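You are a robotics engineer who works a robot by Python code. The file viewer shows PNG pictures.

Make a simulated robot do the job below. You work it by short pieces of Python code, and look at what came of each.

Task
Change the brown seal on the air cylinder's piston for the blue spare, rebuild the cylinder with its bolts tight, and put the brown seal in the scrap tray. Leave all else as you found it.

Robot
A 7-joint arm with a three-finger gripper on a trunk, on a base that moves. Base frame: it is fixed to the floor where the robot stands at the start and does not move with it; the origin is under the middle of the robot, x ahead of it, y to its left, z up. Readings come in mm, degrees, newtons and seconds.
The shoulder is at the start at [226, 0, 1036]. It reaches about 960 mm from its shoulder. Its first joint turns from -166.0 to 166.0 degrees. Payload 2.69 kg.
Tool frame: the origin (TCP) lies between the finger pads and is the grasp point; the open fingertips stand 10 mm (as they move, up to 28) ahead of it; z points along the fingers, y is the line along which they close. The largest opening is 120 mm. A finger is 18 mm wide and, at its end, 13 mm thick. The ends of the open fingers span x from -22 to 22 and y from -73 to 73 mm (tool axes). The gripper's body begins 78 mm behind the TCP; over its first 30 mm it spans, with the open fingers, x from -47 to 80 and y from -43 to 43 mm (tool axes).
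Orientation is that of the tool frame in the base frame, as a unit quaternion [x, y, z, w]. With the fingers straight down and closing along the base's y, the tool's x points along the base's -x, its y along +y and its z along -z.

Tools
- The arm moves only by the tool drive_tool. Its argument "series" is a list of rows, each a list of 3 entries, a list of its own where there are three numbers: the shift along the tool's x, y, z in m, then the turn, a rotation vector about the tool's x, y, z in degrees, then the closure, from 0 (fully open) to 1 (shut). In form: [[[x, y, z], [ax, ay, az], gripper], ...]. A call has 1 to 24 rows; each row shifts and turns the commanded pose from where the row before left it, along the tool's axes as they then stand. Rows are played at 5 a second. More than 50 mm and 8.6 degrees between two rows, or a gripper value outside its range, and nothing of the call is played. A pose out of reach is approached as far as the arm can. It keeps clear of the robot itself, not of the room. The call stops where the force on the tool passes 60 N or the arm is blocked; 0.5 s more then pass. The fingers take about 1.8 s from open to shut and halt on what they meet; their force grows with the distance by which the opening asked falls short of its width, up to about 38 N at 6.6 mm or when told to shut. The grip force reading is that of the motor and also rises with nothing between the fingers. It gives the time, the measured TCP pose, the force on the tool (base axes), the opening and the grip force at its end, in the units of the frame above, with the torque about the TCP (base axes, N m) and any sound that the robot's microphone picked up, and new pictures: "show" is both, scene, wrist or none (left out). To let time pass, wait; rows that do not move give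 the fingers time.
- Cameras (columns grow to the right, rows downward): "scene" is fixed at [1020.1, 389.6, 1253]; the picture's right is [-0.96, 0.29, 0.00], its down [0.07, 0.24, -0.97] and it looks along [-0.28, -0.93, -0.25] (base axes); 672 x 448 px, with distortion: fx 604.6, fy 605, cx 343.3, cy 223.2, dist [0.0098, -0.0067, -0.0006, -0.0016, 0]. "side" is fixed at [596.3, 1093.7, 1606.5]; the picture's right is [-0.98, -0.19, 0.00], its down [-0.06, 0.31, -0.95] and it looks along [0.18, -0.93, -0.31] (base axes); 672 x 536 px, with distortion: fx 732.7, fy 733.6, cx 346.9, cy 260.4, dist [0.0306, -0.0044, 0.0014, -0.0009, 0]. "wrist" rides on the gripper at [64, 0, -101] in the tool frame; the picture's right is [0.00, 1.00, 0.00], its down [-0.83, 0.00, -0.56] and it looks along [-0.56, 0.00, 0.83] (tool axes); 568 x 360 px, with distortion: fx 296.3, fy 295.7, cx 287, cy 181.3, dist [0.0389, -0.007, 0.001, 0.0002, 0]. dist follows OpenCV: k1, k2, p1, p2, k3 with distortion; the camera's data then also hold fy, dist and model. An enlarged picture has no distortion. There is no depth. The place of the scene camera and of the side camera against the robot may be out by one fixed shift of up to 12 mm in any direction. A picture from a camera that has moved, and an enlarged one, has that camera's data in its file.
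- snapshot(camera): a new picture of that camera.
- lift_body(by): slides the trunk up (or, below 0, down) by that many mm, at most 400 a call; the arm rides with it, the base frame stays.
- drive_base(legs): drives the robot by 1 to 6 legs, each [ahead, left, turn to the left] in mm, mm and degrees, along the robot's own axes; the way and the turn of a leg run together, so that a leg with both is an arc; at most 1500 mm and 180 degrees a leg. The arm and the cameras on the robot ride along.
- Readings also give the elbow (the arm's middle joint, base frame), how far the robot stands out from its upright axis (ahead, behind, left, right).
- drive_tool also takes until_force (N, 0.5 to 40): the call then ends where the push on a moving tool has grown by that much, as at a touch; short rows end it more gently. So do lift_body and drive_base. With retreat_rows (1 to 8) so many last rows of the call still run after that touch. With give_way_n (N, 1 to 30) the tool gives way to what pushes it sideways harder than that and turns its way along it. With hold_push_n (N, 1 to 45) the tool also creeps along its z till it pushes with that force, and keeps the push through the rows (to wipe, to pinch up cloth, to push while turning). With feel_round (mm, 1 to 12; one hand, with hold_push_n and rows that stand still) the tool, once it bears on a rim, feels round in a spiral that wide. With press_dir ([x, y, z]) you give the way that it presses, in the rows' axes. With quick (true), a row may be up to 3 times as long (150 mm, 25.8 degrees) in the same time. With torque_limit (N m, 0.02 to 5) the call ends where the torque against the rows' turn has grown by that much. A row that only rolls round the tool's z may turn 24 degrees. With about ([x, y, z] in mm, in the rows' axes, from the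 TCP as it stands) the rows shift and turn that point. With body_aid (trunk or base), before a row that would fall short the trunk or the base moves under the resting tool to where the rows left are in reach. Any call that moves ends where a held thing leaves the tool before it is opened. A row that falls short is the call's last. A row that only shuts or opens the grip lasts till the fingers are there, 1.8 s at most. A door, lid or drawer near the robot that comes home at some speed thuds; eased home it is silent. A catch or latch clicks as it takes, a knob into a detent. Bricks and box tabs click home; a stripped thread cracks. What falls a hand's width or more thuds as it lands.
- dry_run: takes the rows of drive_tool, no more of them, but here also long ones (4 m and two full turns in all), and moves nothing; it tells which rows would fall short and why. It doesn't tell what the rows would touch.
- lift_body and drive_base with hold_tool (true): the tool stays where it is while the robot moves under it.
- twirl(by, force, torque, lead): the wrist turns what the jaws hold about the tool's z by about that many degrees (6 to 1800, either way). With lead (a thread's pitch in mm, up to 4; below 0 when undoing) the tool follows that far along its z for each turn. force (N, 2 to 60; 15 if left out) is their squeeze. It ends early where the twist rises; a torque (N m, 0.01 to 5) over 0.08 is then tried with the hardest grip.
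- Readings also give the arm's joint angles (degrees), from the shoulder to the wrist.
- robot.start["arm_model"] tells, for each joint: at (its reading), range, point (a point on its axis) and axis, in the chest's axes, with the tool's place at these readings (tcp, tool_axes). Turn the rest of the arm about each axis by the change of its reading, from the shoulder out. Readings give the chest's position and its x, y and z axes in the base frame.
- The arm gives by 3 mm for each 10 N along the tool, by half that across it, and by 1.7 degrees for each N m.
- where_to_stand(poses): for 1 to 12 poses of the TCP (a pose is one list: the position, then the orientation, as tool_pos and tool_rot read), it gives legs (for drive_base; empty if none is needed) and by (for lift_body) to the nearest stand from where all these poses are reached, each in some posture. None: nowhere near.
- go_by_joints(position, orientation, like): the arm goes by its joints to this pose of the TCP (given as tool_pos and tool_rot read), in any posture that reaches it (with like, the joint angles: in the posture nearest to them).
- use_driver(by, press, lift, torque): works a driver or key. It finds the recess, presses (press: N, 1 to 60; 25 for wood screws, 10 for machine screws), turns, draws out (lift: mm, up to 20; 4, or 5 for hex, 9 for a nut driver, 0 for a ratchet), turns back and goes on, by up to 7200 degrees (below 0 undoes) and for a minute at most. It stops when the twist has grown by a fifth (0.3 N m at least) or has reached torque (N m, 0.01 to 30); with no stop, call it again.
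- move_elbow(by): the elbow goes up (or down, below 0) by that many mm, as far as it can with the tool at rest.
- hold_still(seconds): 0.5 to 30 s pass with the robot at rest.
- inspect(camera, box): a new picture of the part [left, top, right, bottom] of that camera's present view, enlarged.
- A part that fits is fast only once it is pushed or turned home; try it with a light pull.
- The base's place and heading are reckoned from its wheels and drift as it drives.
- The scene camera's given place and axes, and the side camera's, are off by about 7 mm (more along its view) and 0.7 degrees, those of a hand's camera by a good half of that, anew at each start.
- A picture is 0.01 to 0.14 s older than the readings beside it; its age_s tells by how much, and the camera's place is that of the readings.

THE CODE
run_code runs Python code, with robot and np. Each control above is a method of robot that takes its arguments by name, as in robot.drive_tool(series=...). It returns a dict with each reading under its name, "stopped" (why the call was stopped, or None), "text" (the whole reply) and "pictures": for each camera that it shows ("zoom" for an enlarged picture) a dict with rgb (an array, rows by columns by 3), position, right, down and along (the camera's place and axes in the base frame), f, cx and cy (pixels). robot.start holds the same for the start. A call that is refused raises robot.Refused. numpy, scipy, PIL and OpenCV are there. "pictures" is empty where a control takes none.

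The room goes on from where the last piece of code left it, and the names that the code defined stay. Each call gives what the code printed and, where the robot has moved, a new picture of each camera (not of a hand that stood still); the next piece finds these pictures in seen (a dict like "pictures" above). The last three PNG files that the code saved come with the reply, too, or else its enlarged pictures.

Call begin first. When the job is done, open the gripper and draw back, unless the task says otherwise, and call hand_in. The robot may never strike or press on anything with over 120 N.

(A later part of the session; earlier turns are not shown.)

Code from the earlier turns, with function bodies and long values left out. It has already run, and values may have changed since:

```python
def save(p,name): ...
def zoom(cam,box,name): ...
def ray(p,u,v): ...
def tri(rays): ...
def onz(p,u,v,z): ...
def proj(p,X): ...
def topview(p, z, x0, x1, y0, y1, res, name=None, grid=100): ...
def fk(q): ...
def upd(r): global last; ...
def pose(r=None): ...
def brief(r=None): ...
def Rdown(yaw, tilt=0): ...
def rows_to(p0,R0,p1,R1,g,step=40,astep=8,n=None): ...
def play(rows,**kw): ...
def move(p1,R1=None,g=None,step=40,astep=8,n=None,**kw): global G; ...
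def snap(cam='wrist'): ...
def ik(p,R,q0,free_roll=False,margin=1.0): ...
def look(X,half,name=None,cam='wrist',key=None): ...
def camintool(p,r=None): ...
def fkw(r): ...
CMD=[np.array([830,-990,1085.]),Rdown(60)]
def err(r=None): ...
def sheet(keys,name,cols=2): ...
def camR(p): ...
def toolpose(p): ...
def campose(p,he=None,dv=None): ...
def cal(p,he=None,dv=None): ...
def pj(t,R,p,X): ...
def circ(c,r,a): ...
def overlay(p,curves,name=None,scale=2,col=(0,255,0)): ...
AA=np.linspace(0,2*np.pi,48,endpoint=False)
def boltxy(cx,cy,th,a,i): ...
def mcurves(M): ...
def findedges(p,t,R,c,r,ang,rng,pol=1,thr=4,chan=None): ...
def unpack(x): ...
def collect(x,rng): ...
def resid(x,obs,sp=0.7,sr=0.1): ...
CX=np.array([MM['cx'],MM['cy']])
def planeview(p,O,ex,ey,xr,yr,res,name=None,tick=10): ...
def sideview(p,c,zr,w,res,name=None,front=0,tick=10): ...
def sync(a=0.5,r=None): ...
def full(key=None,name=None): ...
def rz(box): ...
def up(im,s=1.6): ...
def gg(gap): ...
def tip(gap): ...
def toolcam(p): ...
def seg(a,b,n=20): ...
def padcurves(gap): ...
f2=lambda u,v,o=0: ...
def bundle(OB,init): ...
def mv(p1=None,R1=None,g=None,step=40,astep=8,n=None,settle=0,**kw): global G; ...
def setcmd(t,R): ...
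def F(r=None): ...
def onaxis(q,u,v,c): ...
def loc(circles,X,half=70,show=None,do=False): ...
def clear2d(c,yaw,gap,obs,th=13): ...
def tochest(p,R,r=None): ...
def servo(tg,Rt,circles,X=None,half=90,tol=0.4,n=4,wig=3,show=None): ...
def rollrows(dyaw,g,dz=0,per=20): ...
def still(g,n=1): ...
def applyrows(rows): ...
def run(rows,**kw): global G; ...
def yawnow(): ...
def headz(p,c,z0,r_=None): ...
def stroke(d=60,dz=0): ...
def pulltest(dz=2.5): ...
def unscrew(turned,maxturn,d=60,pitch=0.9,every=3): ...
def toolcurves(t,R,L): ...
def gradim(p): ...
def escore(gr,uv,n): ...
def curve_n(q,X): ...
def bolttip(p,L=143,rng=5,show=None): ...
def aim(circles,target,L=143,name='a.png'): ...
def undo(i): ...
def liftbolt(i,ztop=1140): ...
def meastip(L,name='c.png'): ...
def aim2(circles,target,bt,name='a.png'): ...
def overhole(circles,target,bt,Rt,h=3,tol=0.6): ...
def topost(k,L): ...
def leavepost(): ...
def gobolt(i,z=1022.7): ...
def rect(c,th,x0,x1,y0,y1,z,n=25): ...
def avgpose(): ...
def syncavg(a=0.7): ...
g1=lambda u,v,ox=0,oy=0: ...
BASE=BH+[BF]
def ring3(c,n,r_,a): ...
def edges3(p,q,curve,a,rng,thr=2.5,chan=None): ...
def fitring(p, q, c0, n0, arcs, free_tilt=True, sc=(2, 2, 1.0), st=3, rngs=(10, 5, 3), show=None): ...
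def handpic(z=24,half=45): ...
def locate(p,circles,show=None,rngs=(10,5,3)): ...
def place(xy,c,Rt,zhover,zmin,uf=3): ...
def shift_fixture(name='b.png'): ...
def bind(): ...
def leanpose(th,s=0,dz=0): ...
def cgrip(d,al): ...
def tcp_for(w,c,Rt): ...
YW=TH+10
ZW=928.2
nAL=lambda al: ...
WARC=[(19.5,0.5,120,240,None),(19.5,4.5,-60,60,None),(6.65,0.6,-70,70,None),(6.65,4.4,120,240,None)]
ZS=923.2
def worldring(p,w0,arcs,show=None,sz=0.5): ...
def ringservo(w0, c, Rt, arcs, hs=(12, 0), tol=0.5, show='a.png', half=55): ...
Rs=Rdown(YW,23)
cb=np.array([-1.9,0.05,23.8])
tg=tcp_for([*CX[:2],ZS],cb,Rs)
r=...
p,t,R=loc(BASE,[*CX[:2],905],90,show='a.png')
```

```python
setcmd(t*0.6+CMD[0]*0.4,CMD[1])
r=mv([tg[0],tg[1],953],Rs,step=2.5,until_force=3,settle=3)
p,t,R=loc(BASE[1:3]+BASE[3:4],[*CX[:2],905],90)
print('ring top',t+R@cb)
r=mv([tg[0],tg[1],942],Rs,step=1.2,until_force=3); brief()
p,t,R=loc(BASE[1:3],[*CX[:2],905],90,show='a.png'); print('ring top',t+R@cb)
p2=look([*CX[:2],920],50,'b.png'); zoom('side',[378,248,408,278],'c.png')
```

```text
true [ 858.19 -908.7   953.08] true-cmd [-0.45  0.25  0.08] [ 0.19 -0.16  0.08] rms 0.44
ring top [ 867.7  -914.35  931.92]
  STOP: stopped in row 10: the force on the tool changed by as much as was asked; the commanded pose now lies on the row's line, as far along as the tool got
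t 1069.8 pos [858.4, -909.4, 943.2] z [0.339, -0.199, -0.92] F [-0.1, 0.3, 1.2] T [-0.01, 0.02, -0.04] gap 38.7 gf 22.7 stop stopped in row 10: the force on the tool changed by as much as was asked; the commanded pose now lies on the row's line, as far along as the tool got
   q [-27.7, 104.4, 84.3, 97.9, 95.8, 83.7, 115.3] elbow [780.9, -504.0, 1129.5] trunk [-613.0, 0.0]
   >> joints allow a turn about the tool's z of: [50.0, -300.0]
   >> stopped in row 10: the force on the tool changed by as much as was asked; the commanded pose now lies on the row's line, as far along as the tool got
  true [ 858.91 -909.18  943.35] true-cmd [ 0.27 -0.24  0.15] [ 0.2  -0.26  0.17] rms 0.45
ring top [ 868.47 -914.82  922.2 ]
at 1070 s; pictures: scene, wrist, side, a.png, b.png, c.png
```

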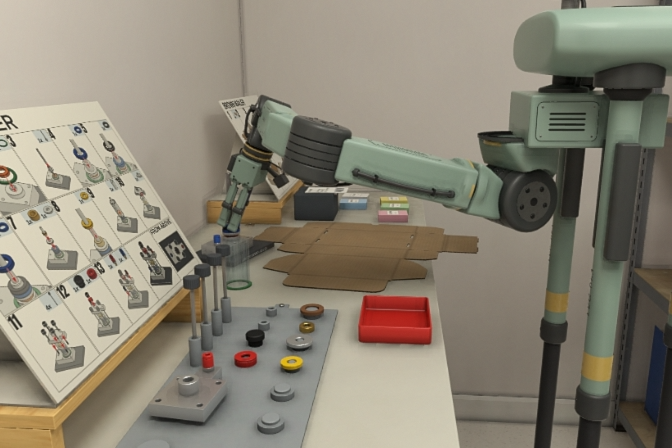

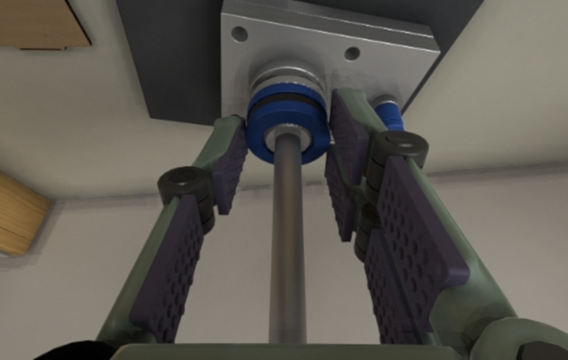

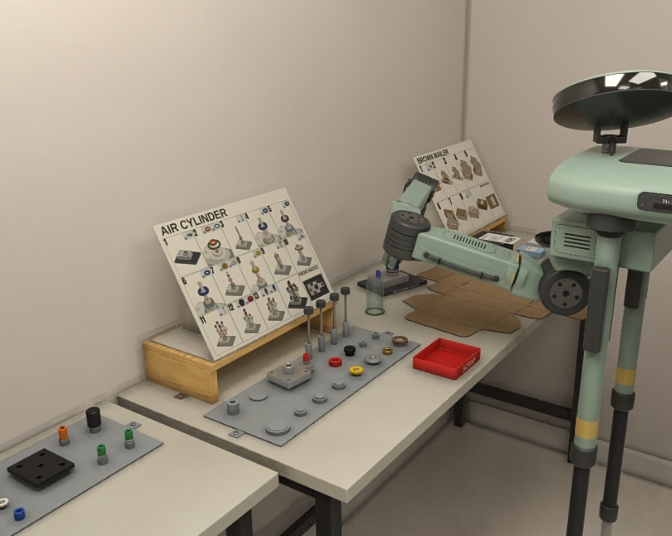

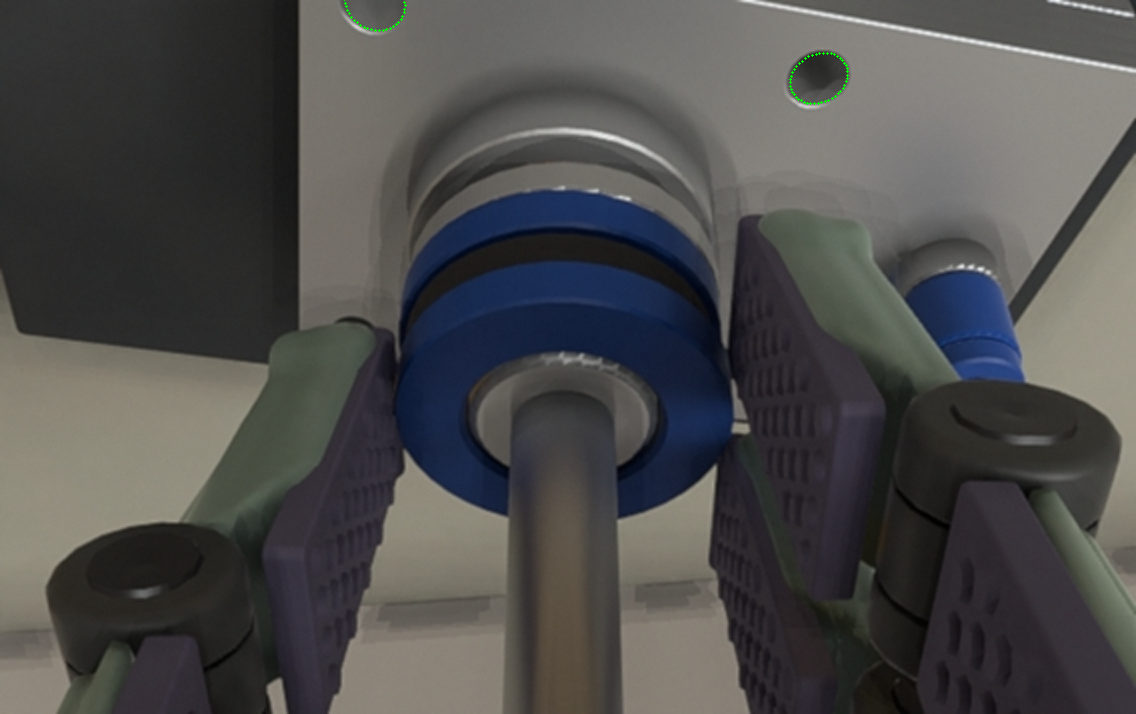

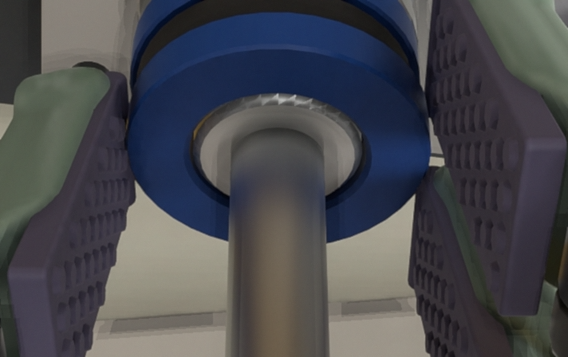

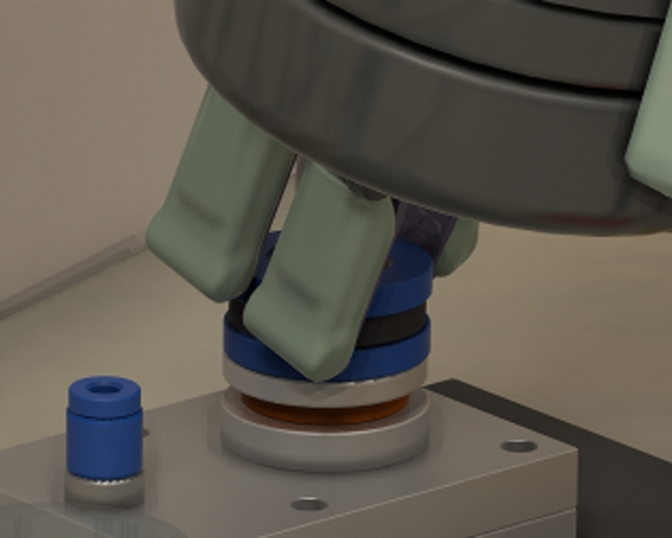

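```python
mv(g=gg(50),settle=3); brief()
r=mv([tg[0],tg[1],975],Rs,step=6,until_force=4,settle=1)
p2=look([*CX[:2],920],40,'b.png')
mv([tg[0],tg[1],1085],Rs,step=20,settle=1)
mv([800,-780,1080],Rdown(-20,20),settle=1)
zoom('side',[380,255,406,283],'c.png'); zoom('scene',[216,214,246,244],'a.png')
```

```text
t 1071.6 pos [858.5, -908.9, 944.2] z [0.339, -0.199, -0.92] F [0.7, 0.2, -0.4] T [-0.03, 0.01, 0.01] gap 50.6 gf 0.0 stop None
   q [-27.7, 104.5, 84.2, 97.8, 95.7, 83.8, 115.4] elbow [780.9, -504.0, 1129.5] trunk [-613.0, 0.0]
   >> mean force: [-0.03, -0.05, 0.14]
   >> joints allow a turn about the tool's z of: [50.0, -300.0]
at 1077 s; pictures: scene, wrist, side, b.png, c.png, a.png
```

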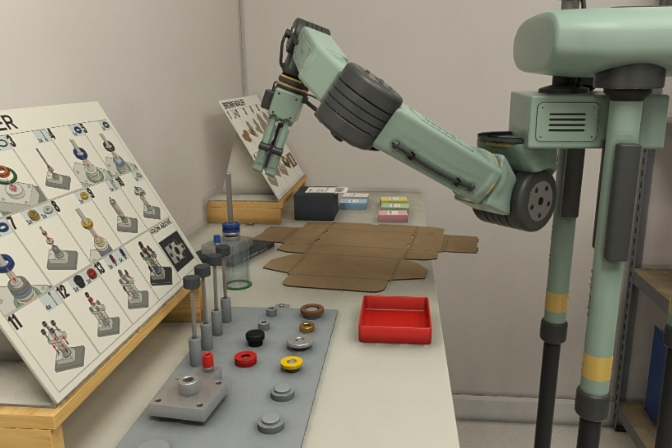

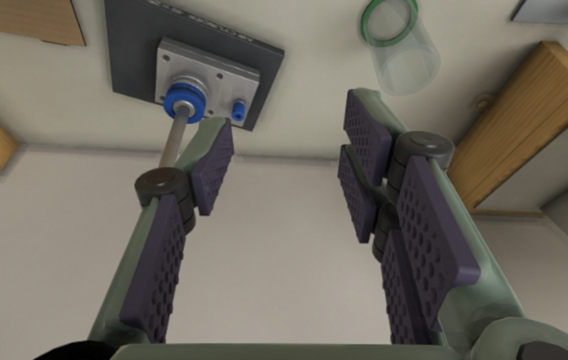

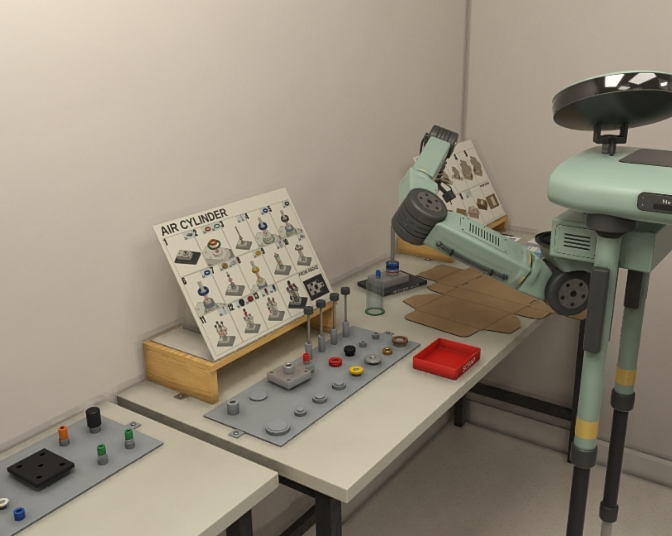

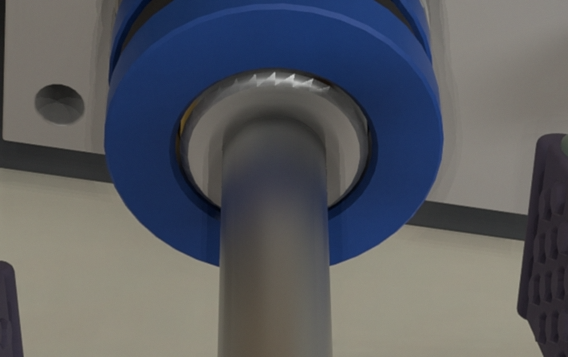

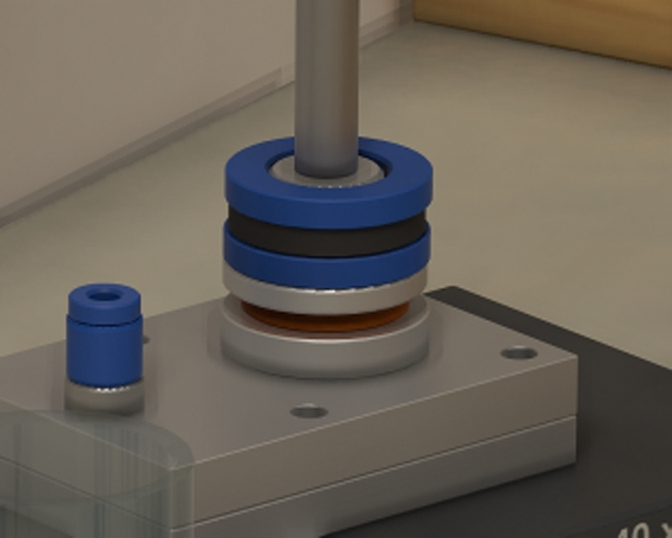

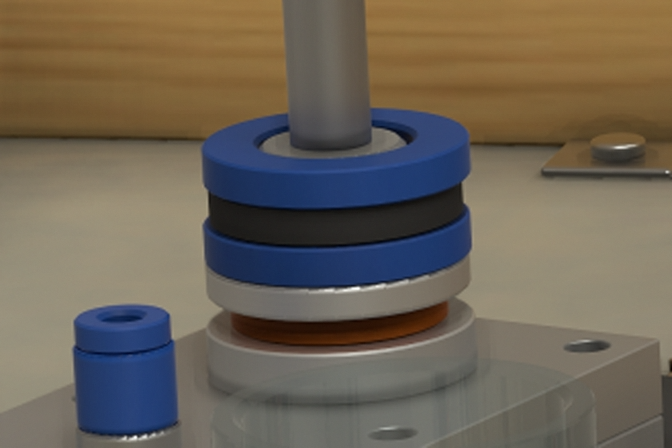

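```python
Rw=Rdown(55,20); cw=cgrip(3.2,20); print(cw)
w0=np.array([839.4,-393.4,869.3])
mv([830,-480,1050],Rdown(40,20),g=gg(52))
mv(tcp_for(w0+[0,0,70],cw,Rw),Rw,settle=3)
p=look(w0,50); w=worldring(p,w0,WARC,show='a.png'); print(w)
```

```text
[-0.55  0.   24.89]
  ring c [24.02 -1.29 93.84] tilt [0. 0.] rms 0.43
[ 840.47 -392.75  868.58]
at 1080 s; pictures: scene, wrist, side, a.png
```

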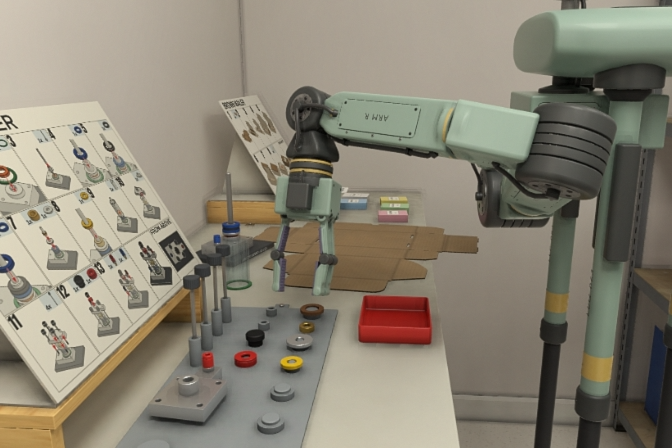

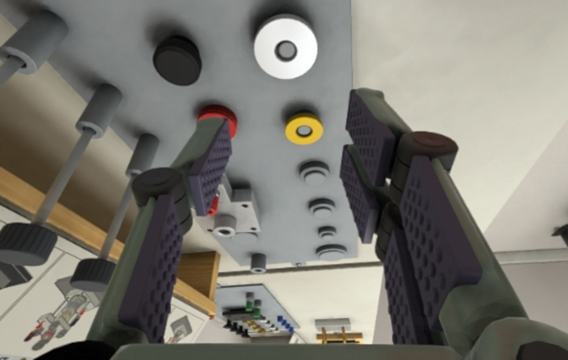

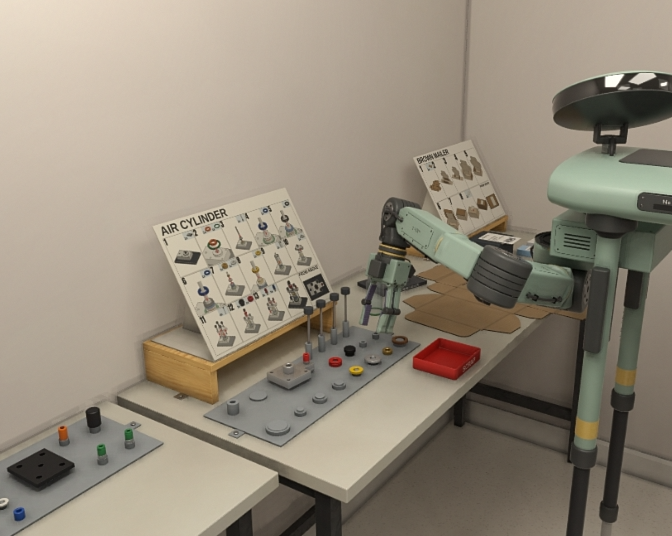

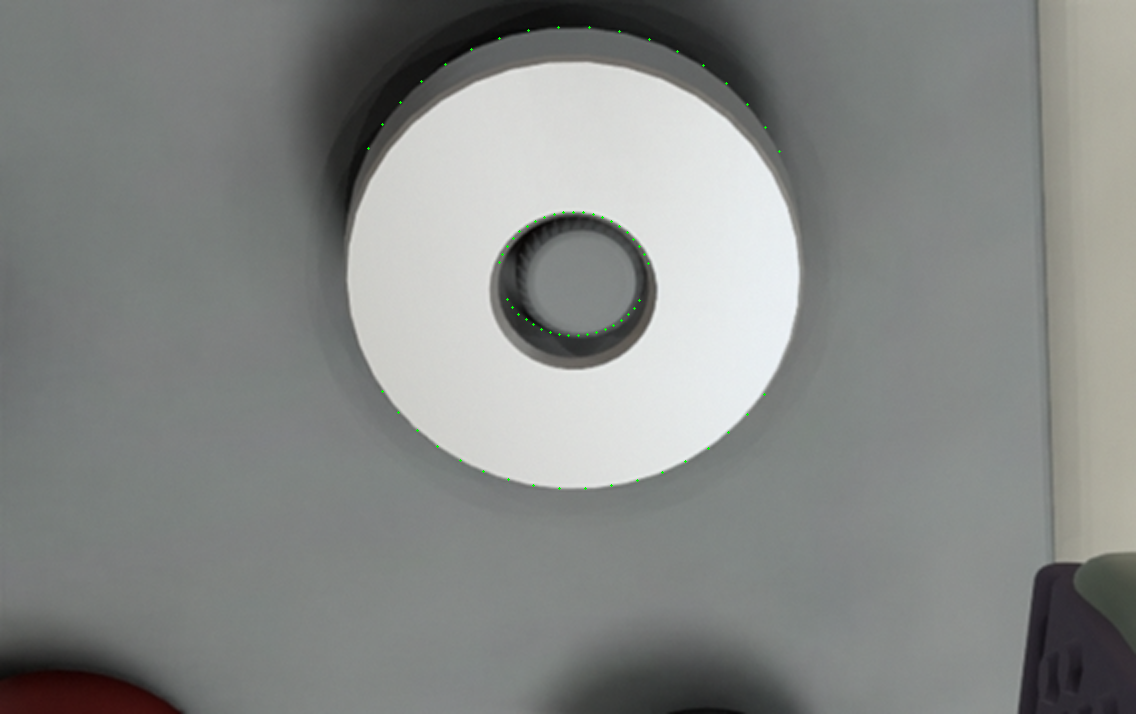

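```python
w0=np.array([840.2,-392.9,869.2])
cc=ringservo(w0,cw,Rw,WARC,show='a.png'); brief()
zoom('scene',[270,310,330,360],'b.png')
```

```text
ring c [ 4.5  -0.4  39.04] tilt [-0.  0.] rms 0.35
   h 12 ring minus wanted [ 0.37 -0.13 -3.02]
  ring c [-0.63 -0.5  24.91] tilt [-0. -0.] rms 0.37
   h 0 ring minus wanted [ 0.46 -0.22  0.01]
  ring c [-0.    0.43 25.14] tilt [-0. -0.] rms 0.35
   h 0 ring minus wanted [-0.6  -0.11 -0.42]
  ring c [-1.07  0.21 24.75] tilt [-0.  0.] rms 0.36
   h 0 ring minus wanted [0.09 0.48 0.31]
t 1087.7 pos [834.5, -400.9, 891.8] z [0.194, 0.281, -0.94] F [0.0, -0.2, -0.1] T [0.01, 0.01, -0.02] gap 52.2 gf 0.1 stop None
   q [-94.4, 103.7, 82.6, 130.2, 92.8, 95.5, 64.9] elbow [581.7, -172.9, 1125.5] trunk [-613.0, 0.0]
   >> mean force: [-0.03, 0.05, 0.08]
   >> joints allow a turn about the tool's z of: [100.0, -240.0]
at 1088 s; pictures: scene, wrist, side, a.png, b.png
```

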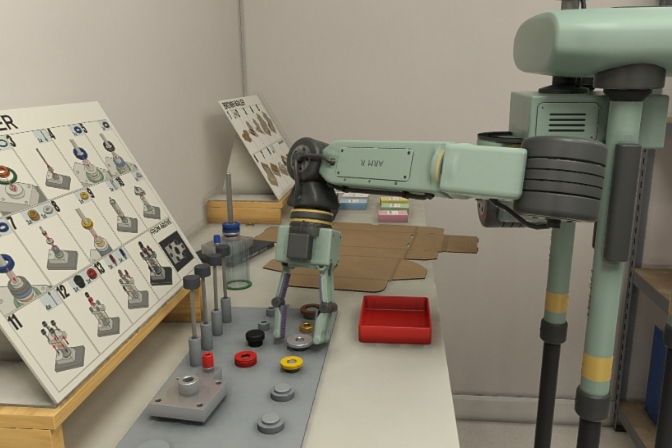

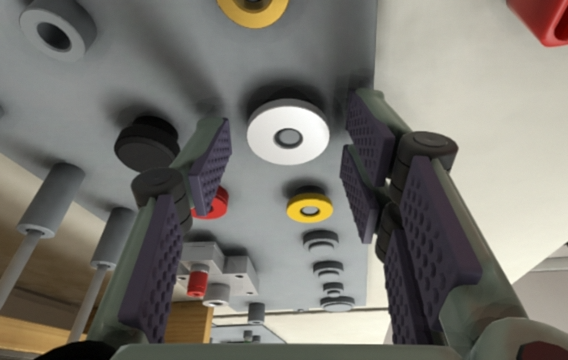

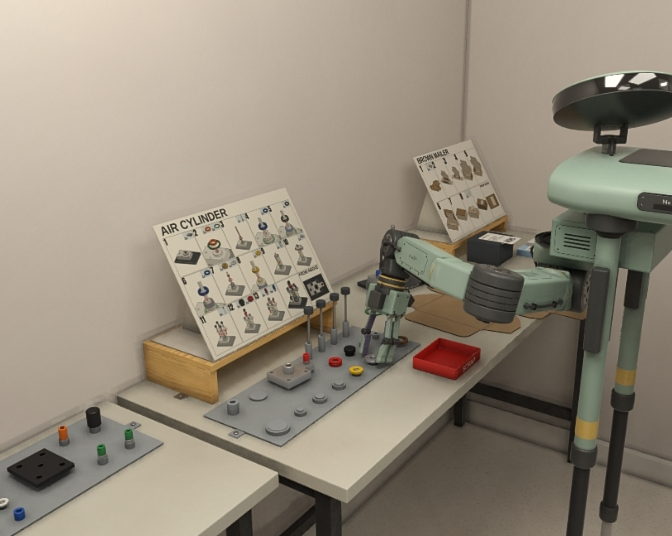

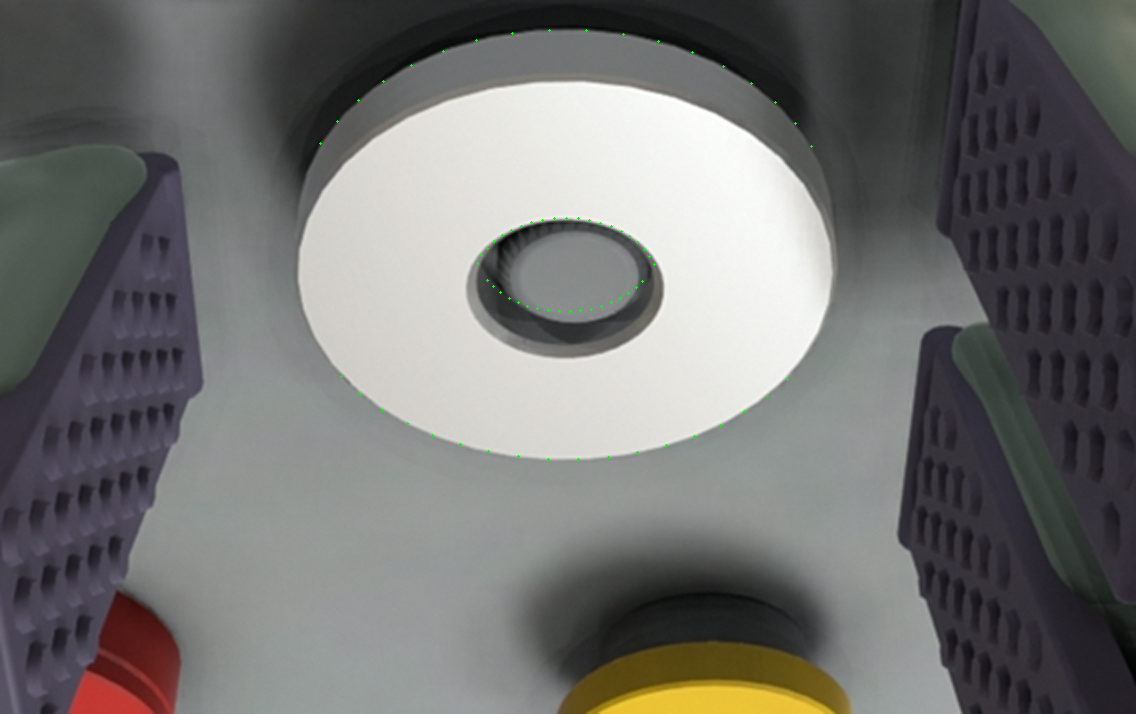

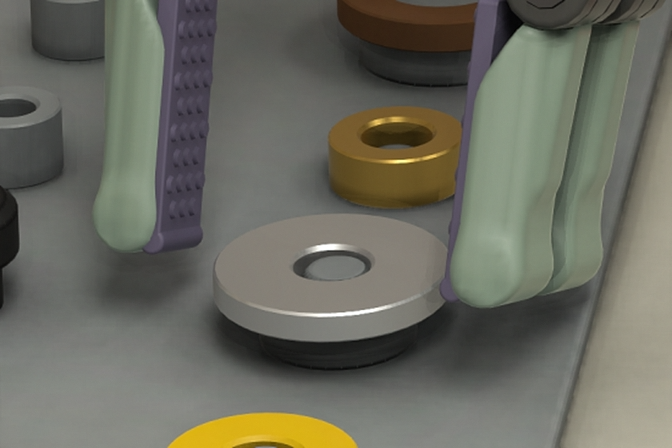

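```python
mv(g=gg(44),settle=2); mv(g=gg(32.5),settle=4); brief()
r=mv(CMD[0]+[0,0,8],step=2,until_force=5,settle=1)
mv(CMD[0]+[0,0,50],step=15,settle=2); brief()
mv([830,-480,1050],Rdown(40,20)); mv([800,-780,1080],Rdown(-20,20),settle=3)
p=handpic(24,45); wc,wn=fitring(p,toolcam(p),cw,nAL(20),WARC,show='a.png')
```

```text
t 1090.3 pos [834.5, -400.9, 892.0] z [0.195, 0.283, -0.939] F [0.6, 0.1, 0.0] T [0.01, -0.06, -0.01] gap 37.6 gf 21.4 stop None
   q [-94.4, 103.7, 82.5, 130.2, 92.8, 95.5, 64.9] elbow [580.6, -170.0, 1126.2] trunk [-613.0, 0.0]
   >> mean force: [0.17, 0.03, 0.07]
   >> joints allow a turn about the tool's z of: [100.0, -240.0]
t 1093.0 pos [834.1, -401.7, 949.3] z [0.195, 0.282, -0.939] F [-0.3, -0.1, 0.2] T [-0.01, 0.03, 0.02] gap 37.6 gf 21.1 stop None
   q [-95.1, 107.4, 74.9, 127.3, 85.6, 99.0, 67.8] elbow [573.3, -180.5, 1150.2] trunk [-613.0, 0.0]
   >> mean force: [-0.04, -0.28, 0.27]
   >> joints allow a turn about the tool's z of: [100.0, -150.0]
  ring c [-1.04  0.37 24.97] tilt [0.27 1.37] rms 0.42
at 1097 s; pictures: scene, wrist, side, a.png
```

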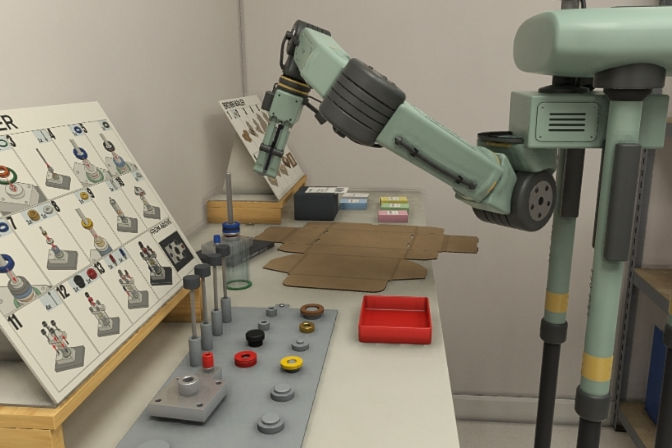

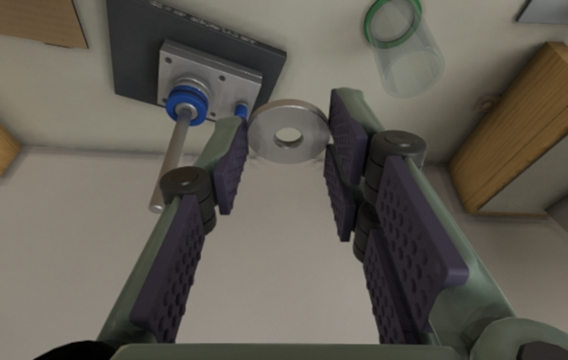

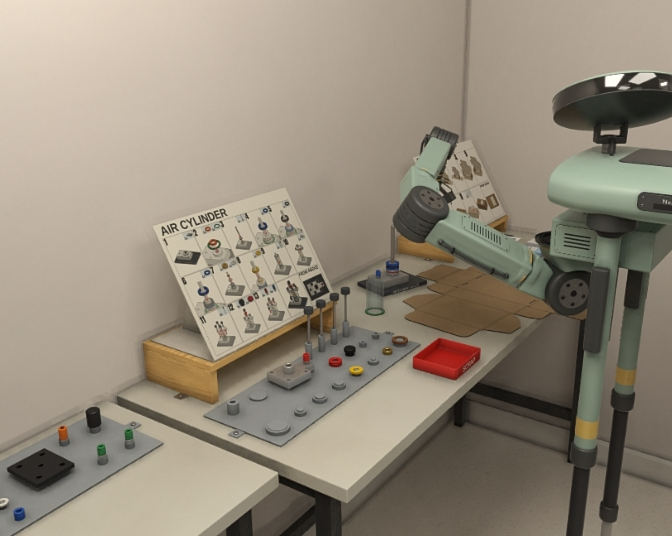

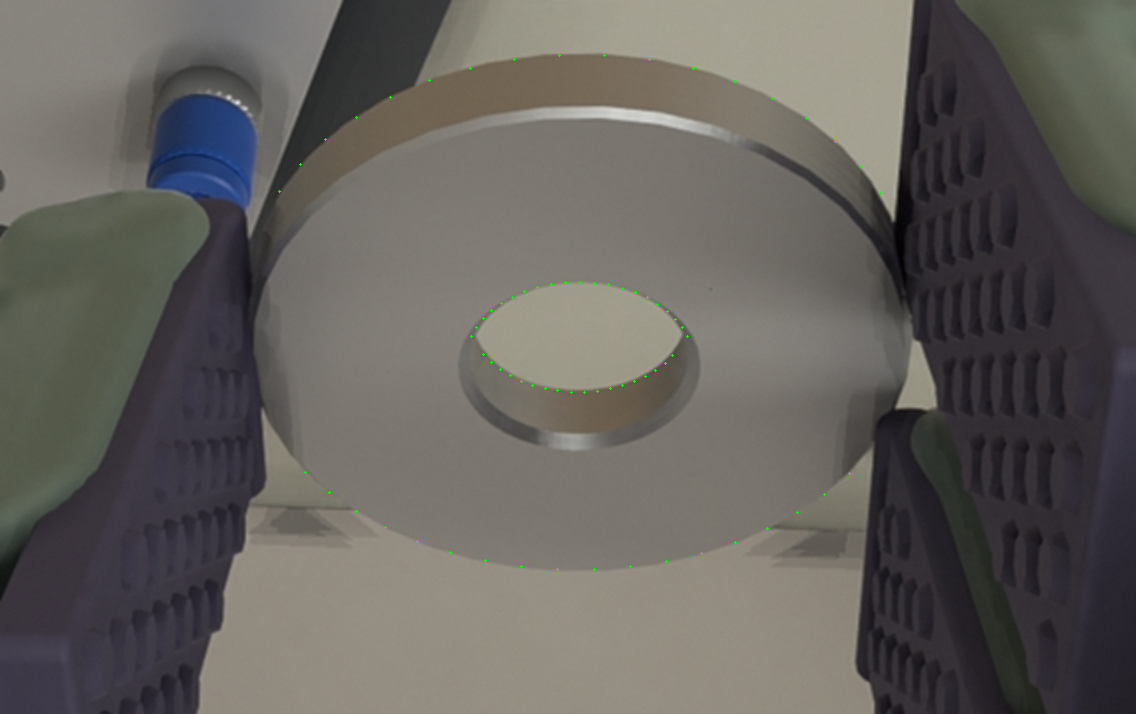

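```python
Rw=Rdown(YW,21); wb=wc+5*wn
tg=tcp_for([*CX[:2],1037+24],wb,Rw); print(tg)
mv(tg,Rw,step=25,settle=3)
p,t,R=loc(BASE,[*CX[:2],900],90)
p=look([*CX[:2],1037],31)
RARC=[(6,1.0,110,250,None),(5,0,-60,60,None)]
t,R=toolpose(p)
rc,rn=fitring(p,toolcam(p),R.T@(np.array([*CX[:2],1037])-t),R.T@[0,0,-1.],RARC,free_tilt=False,sc=(3,3,0.5),show='a.png',rngs=(20,10,4))
print('rod top world',t+R@rc,'rod-washer',R@(rc-wb))
```

```text
[ 859.48 -909.81 1088.94]
  true [ 860.02 -910.91 1086.61] true-cmd [ 0.54 -1.1  -2.32] [-0.08  0.08 -0.02] rms 0.32
  ring c [10.01  1.47 49.53] tilt [0. 0.] rms 0.54
rod top world [ 868.23 -914.5  1036.8 ] rod-washer [ -0.71   1.7  -21.89]
at 1099 s; pictures: scene, wrist, side, a.png
```

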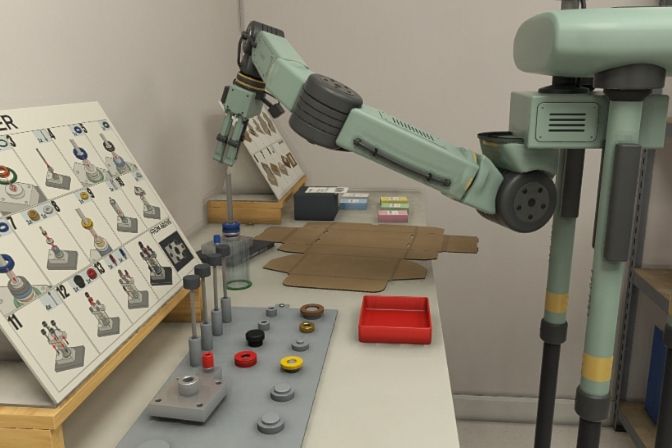

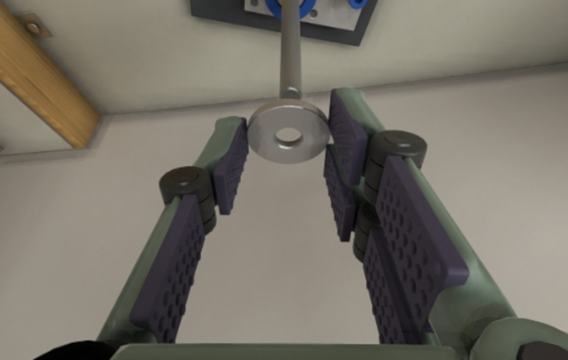

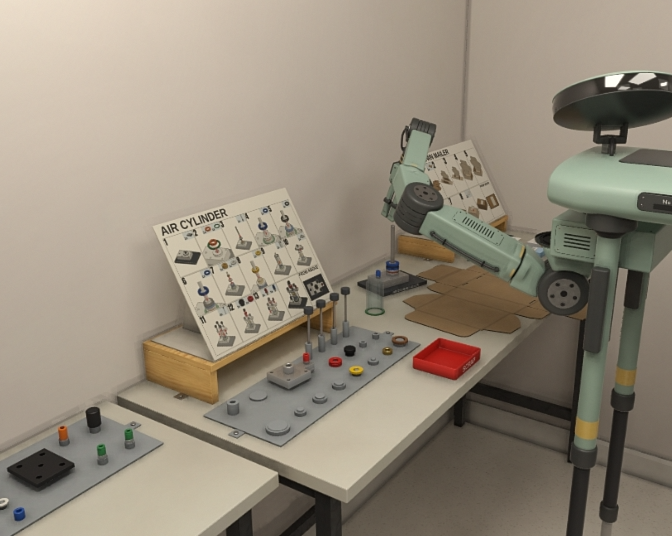

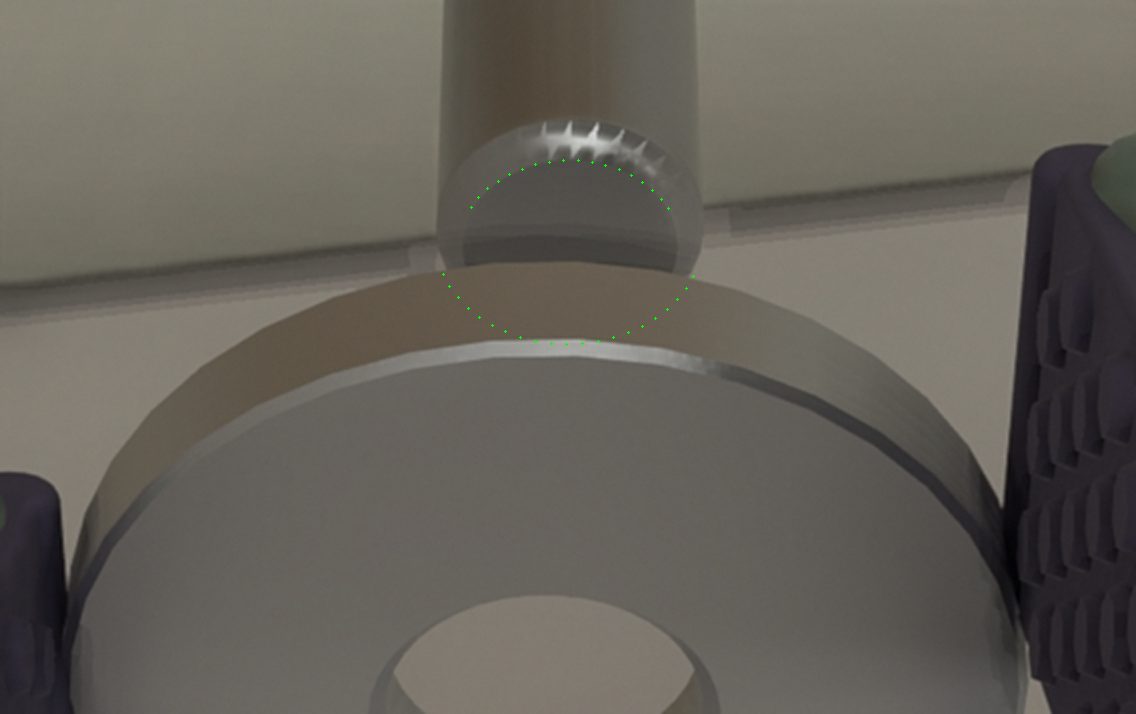

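```python
RT=np.array([868.15,-914.6,1036.9])
setcmd(RT-R@rc,R)
mv(tcp_for(RT+[0,0,8],wb,Rw),Rw,step=5,settle=2)
mv(tcp_for(RT+[0,0,2],wb,Rw),Rw,step=3,settle=3,until_force=3)
p,t,R=loc(BASE,[*CX[:2],900],90); print('hole-rod',t+R@wb-RT)
p=look(RT,31); t2,R2=toolpose(p); print('by pose',t2+R2@wb-RT)
overlay(toolcam(p),[ring3(R.T@(RT-t)+1.0*R.T@[0,0,-1.],R.T@[0,0,-1.],6,AA),ring3(wb,wn,6.65,AA)],'a.png')
```

```text
true [ 858.97 -908.68 1067.77] true-cmd [-0.57  1.05  0.94] [-0.05  0.1   0.03] rms 0.33
hole-rod [-0.62  1.03  2.92]
by pose [-0.63  0.62  2.9 ]
at 1101 s; pictures: scene, wrist, side, a.png
```

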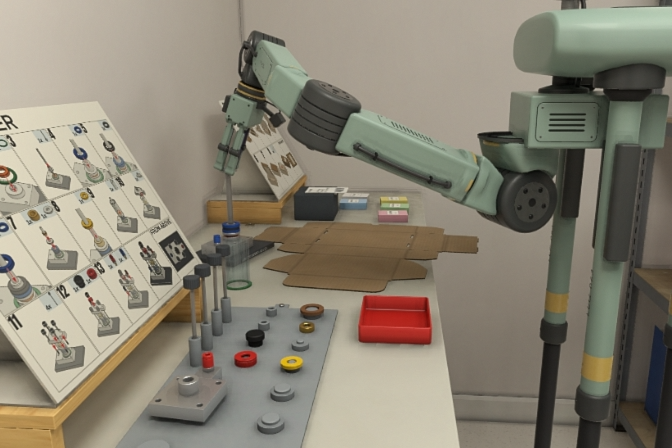

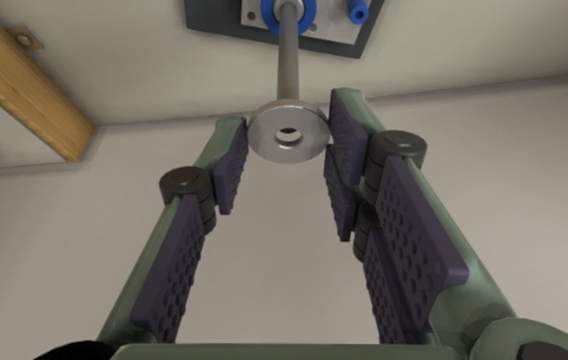

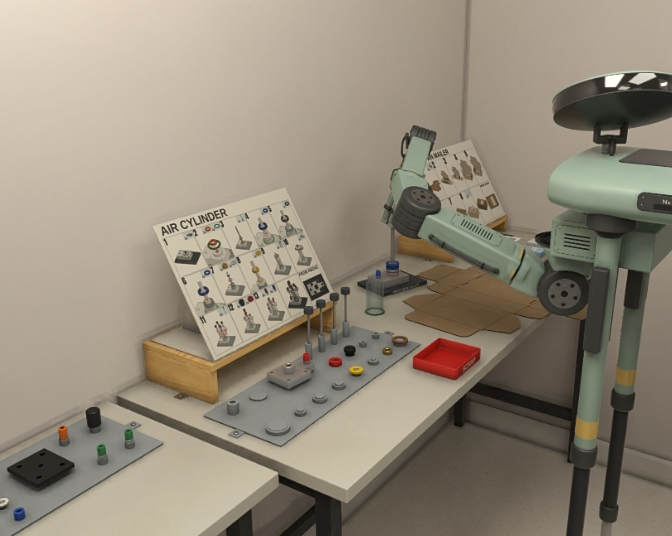

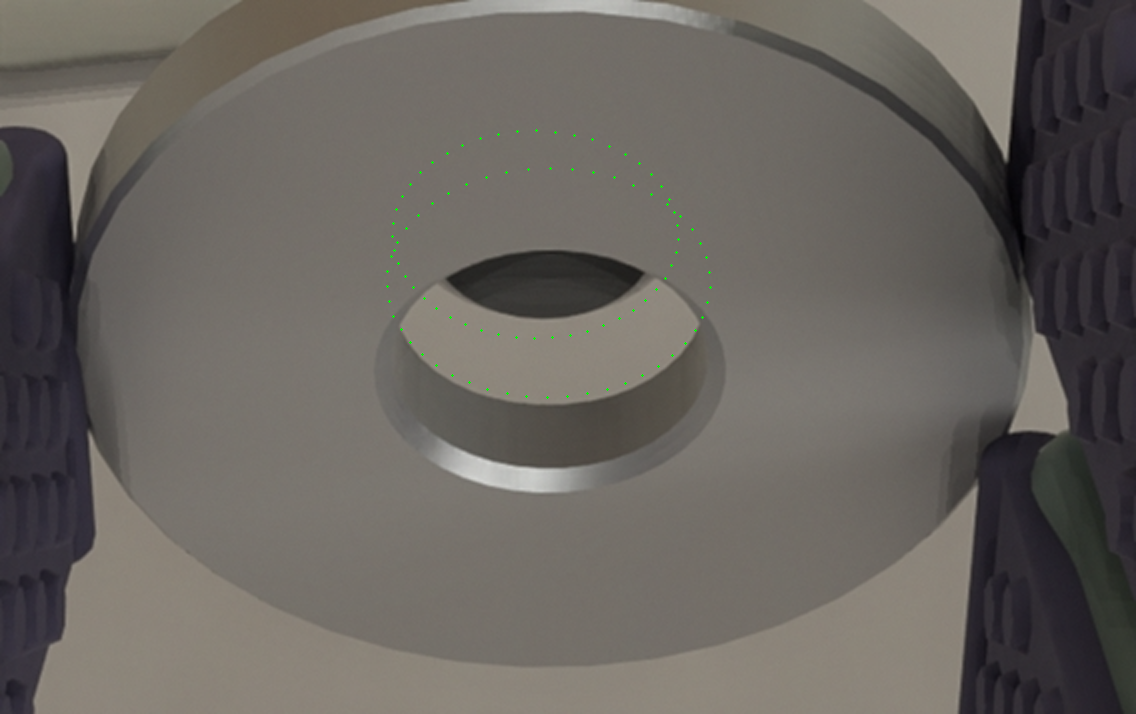

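```python
r=mv(CMD[0]+[0,0,-12],step=1.2,until_force=3,settle=1); brief()
if not r['stopped']:
    r=mv([CMD[0][0],CMD[0][1],965],step=4,until_force=3,settle=3); brief()
p,t,R=loc(BASE,[*CX[:2],905],90); print('washer top',t+R@wc)
p2=look([*CX[:2],930],50,'b.png')
```

```text
t 1103.2 pos [860.1, -908.9, 1055.4] z [0.305, -0.188, -0.934] F [-0.1, -0.7, 0.1] T [-0.04, -0.01, 0.02] gap 37.6 gf 21.1 stop None
   q [-24.7, 111.1, 75.6, 86.6, 87.1, 93.5, 122.8] elbow [762.1, -516.8, 1175.2] trunk [-613.0, 0.0]
   >> joints allow a turn about the tool's z of: [50.0, -290.0]
t 1108.8 pos [859.1, -908.8, 968.7] z [0.306, -0.183, -0.934] F [0.9, -0.8, -0.6] T [-0.03, 0.01, 0.02] gap 37.6 gf 21.7 stop None
   q [-26.4, 104.6, 81.0, 94.4, 93.3, 88.0, 118.2] elbow [778.6, -509.2, 1133.5] trunk [-613.0, 0.0]
   >> mean force: [0.21, -0.44, 0.0]
   >> joints allow a turn about the tool's z of: [50.0, -300.0]
  true [ 858.95 -908.71  968.45] true-cmd [-0.59  1.02  3.45] [ 0.31 -0.03 -0.01] rms 0.41
washer top [ 867.61 -913.46  945.49]
at 1109 s; pictures: scene, wrist, side, b.png
```

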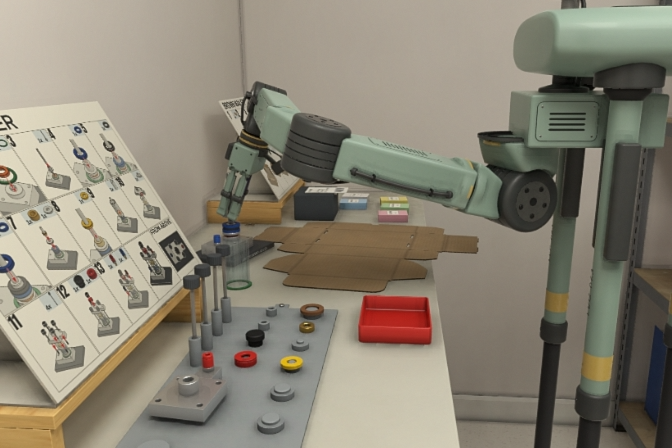

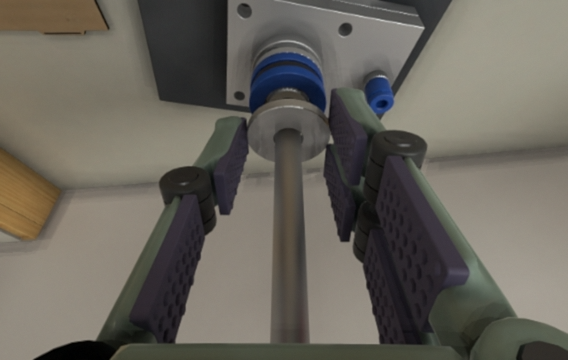

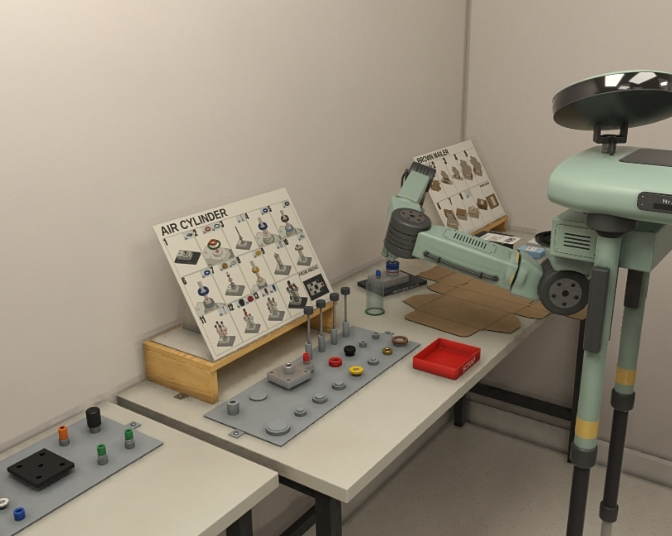

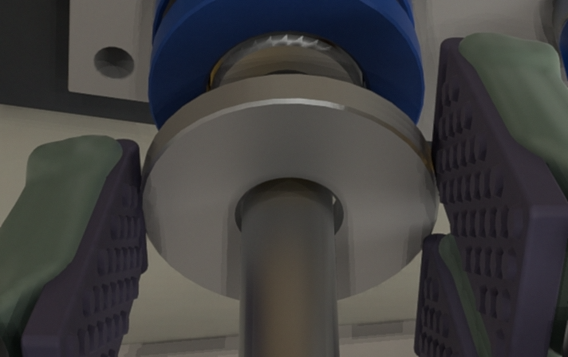

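```python
setcmd(t+[0.1,-0.4,0],CMD[1])
tg=tcp_for([*CX[:2],ZW],wc,Rw); print(tg)
r=mv(tg+[0,0,6],Rw,step=3,until_force=3,settle=1)
if not r['stopped']: r=mv(tg+[0,0,-3],Rw,step=1.2,until_force=3)
brief()
p,t,R=loc(BASE[1:3],[*CX[:2],905],90,show='a.png'); print('washer top',t+R@wc)
zoom('side',[378,248,408,278],'c.png')
```

```text
[ 859.44 -909.81  951.14]
  STOP: stopped in row 7: the force on the tool changed by as much as was asked; the commanded pose now lies on the row's line, as far along as the tool got
t 1112.0 pos [858.9, -909.1, 950.9] z [0.306, -0.183, -0.934] F [0.4, 0.0, 0.5] T [0.01, -0.04, 0.02] gap 37.6 gf 21.5 stop stopped in row 7: the force on the tool changed by as much as was asked; the commanded pose now lies on the row's line, as far along as the tool got
   q [-26.6, 103.5, 82.4, 95.4, 94.6, 86.8, 117.4] elbow [781.4, -507.2, 1125.2] trunk [-613.0, 0.0]
   >> joints allow a turn about the tool's z of: [50.0, -300.0]
   >> stopped in row 7: the force on the tool changed by as much as was asked; the commanded pose now lies on the row's line, as far along as the tool got
  true [ 859.02 -909.22  951.65] true-cmd [-0.41  0.59  0.75] [ 0.33 -0.02  0.01] rms 0.46
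washer top [ 867.68 -913.96  928.69]
at 1112 s; pictures: scene, wrist, side, a.png, c.png
```

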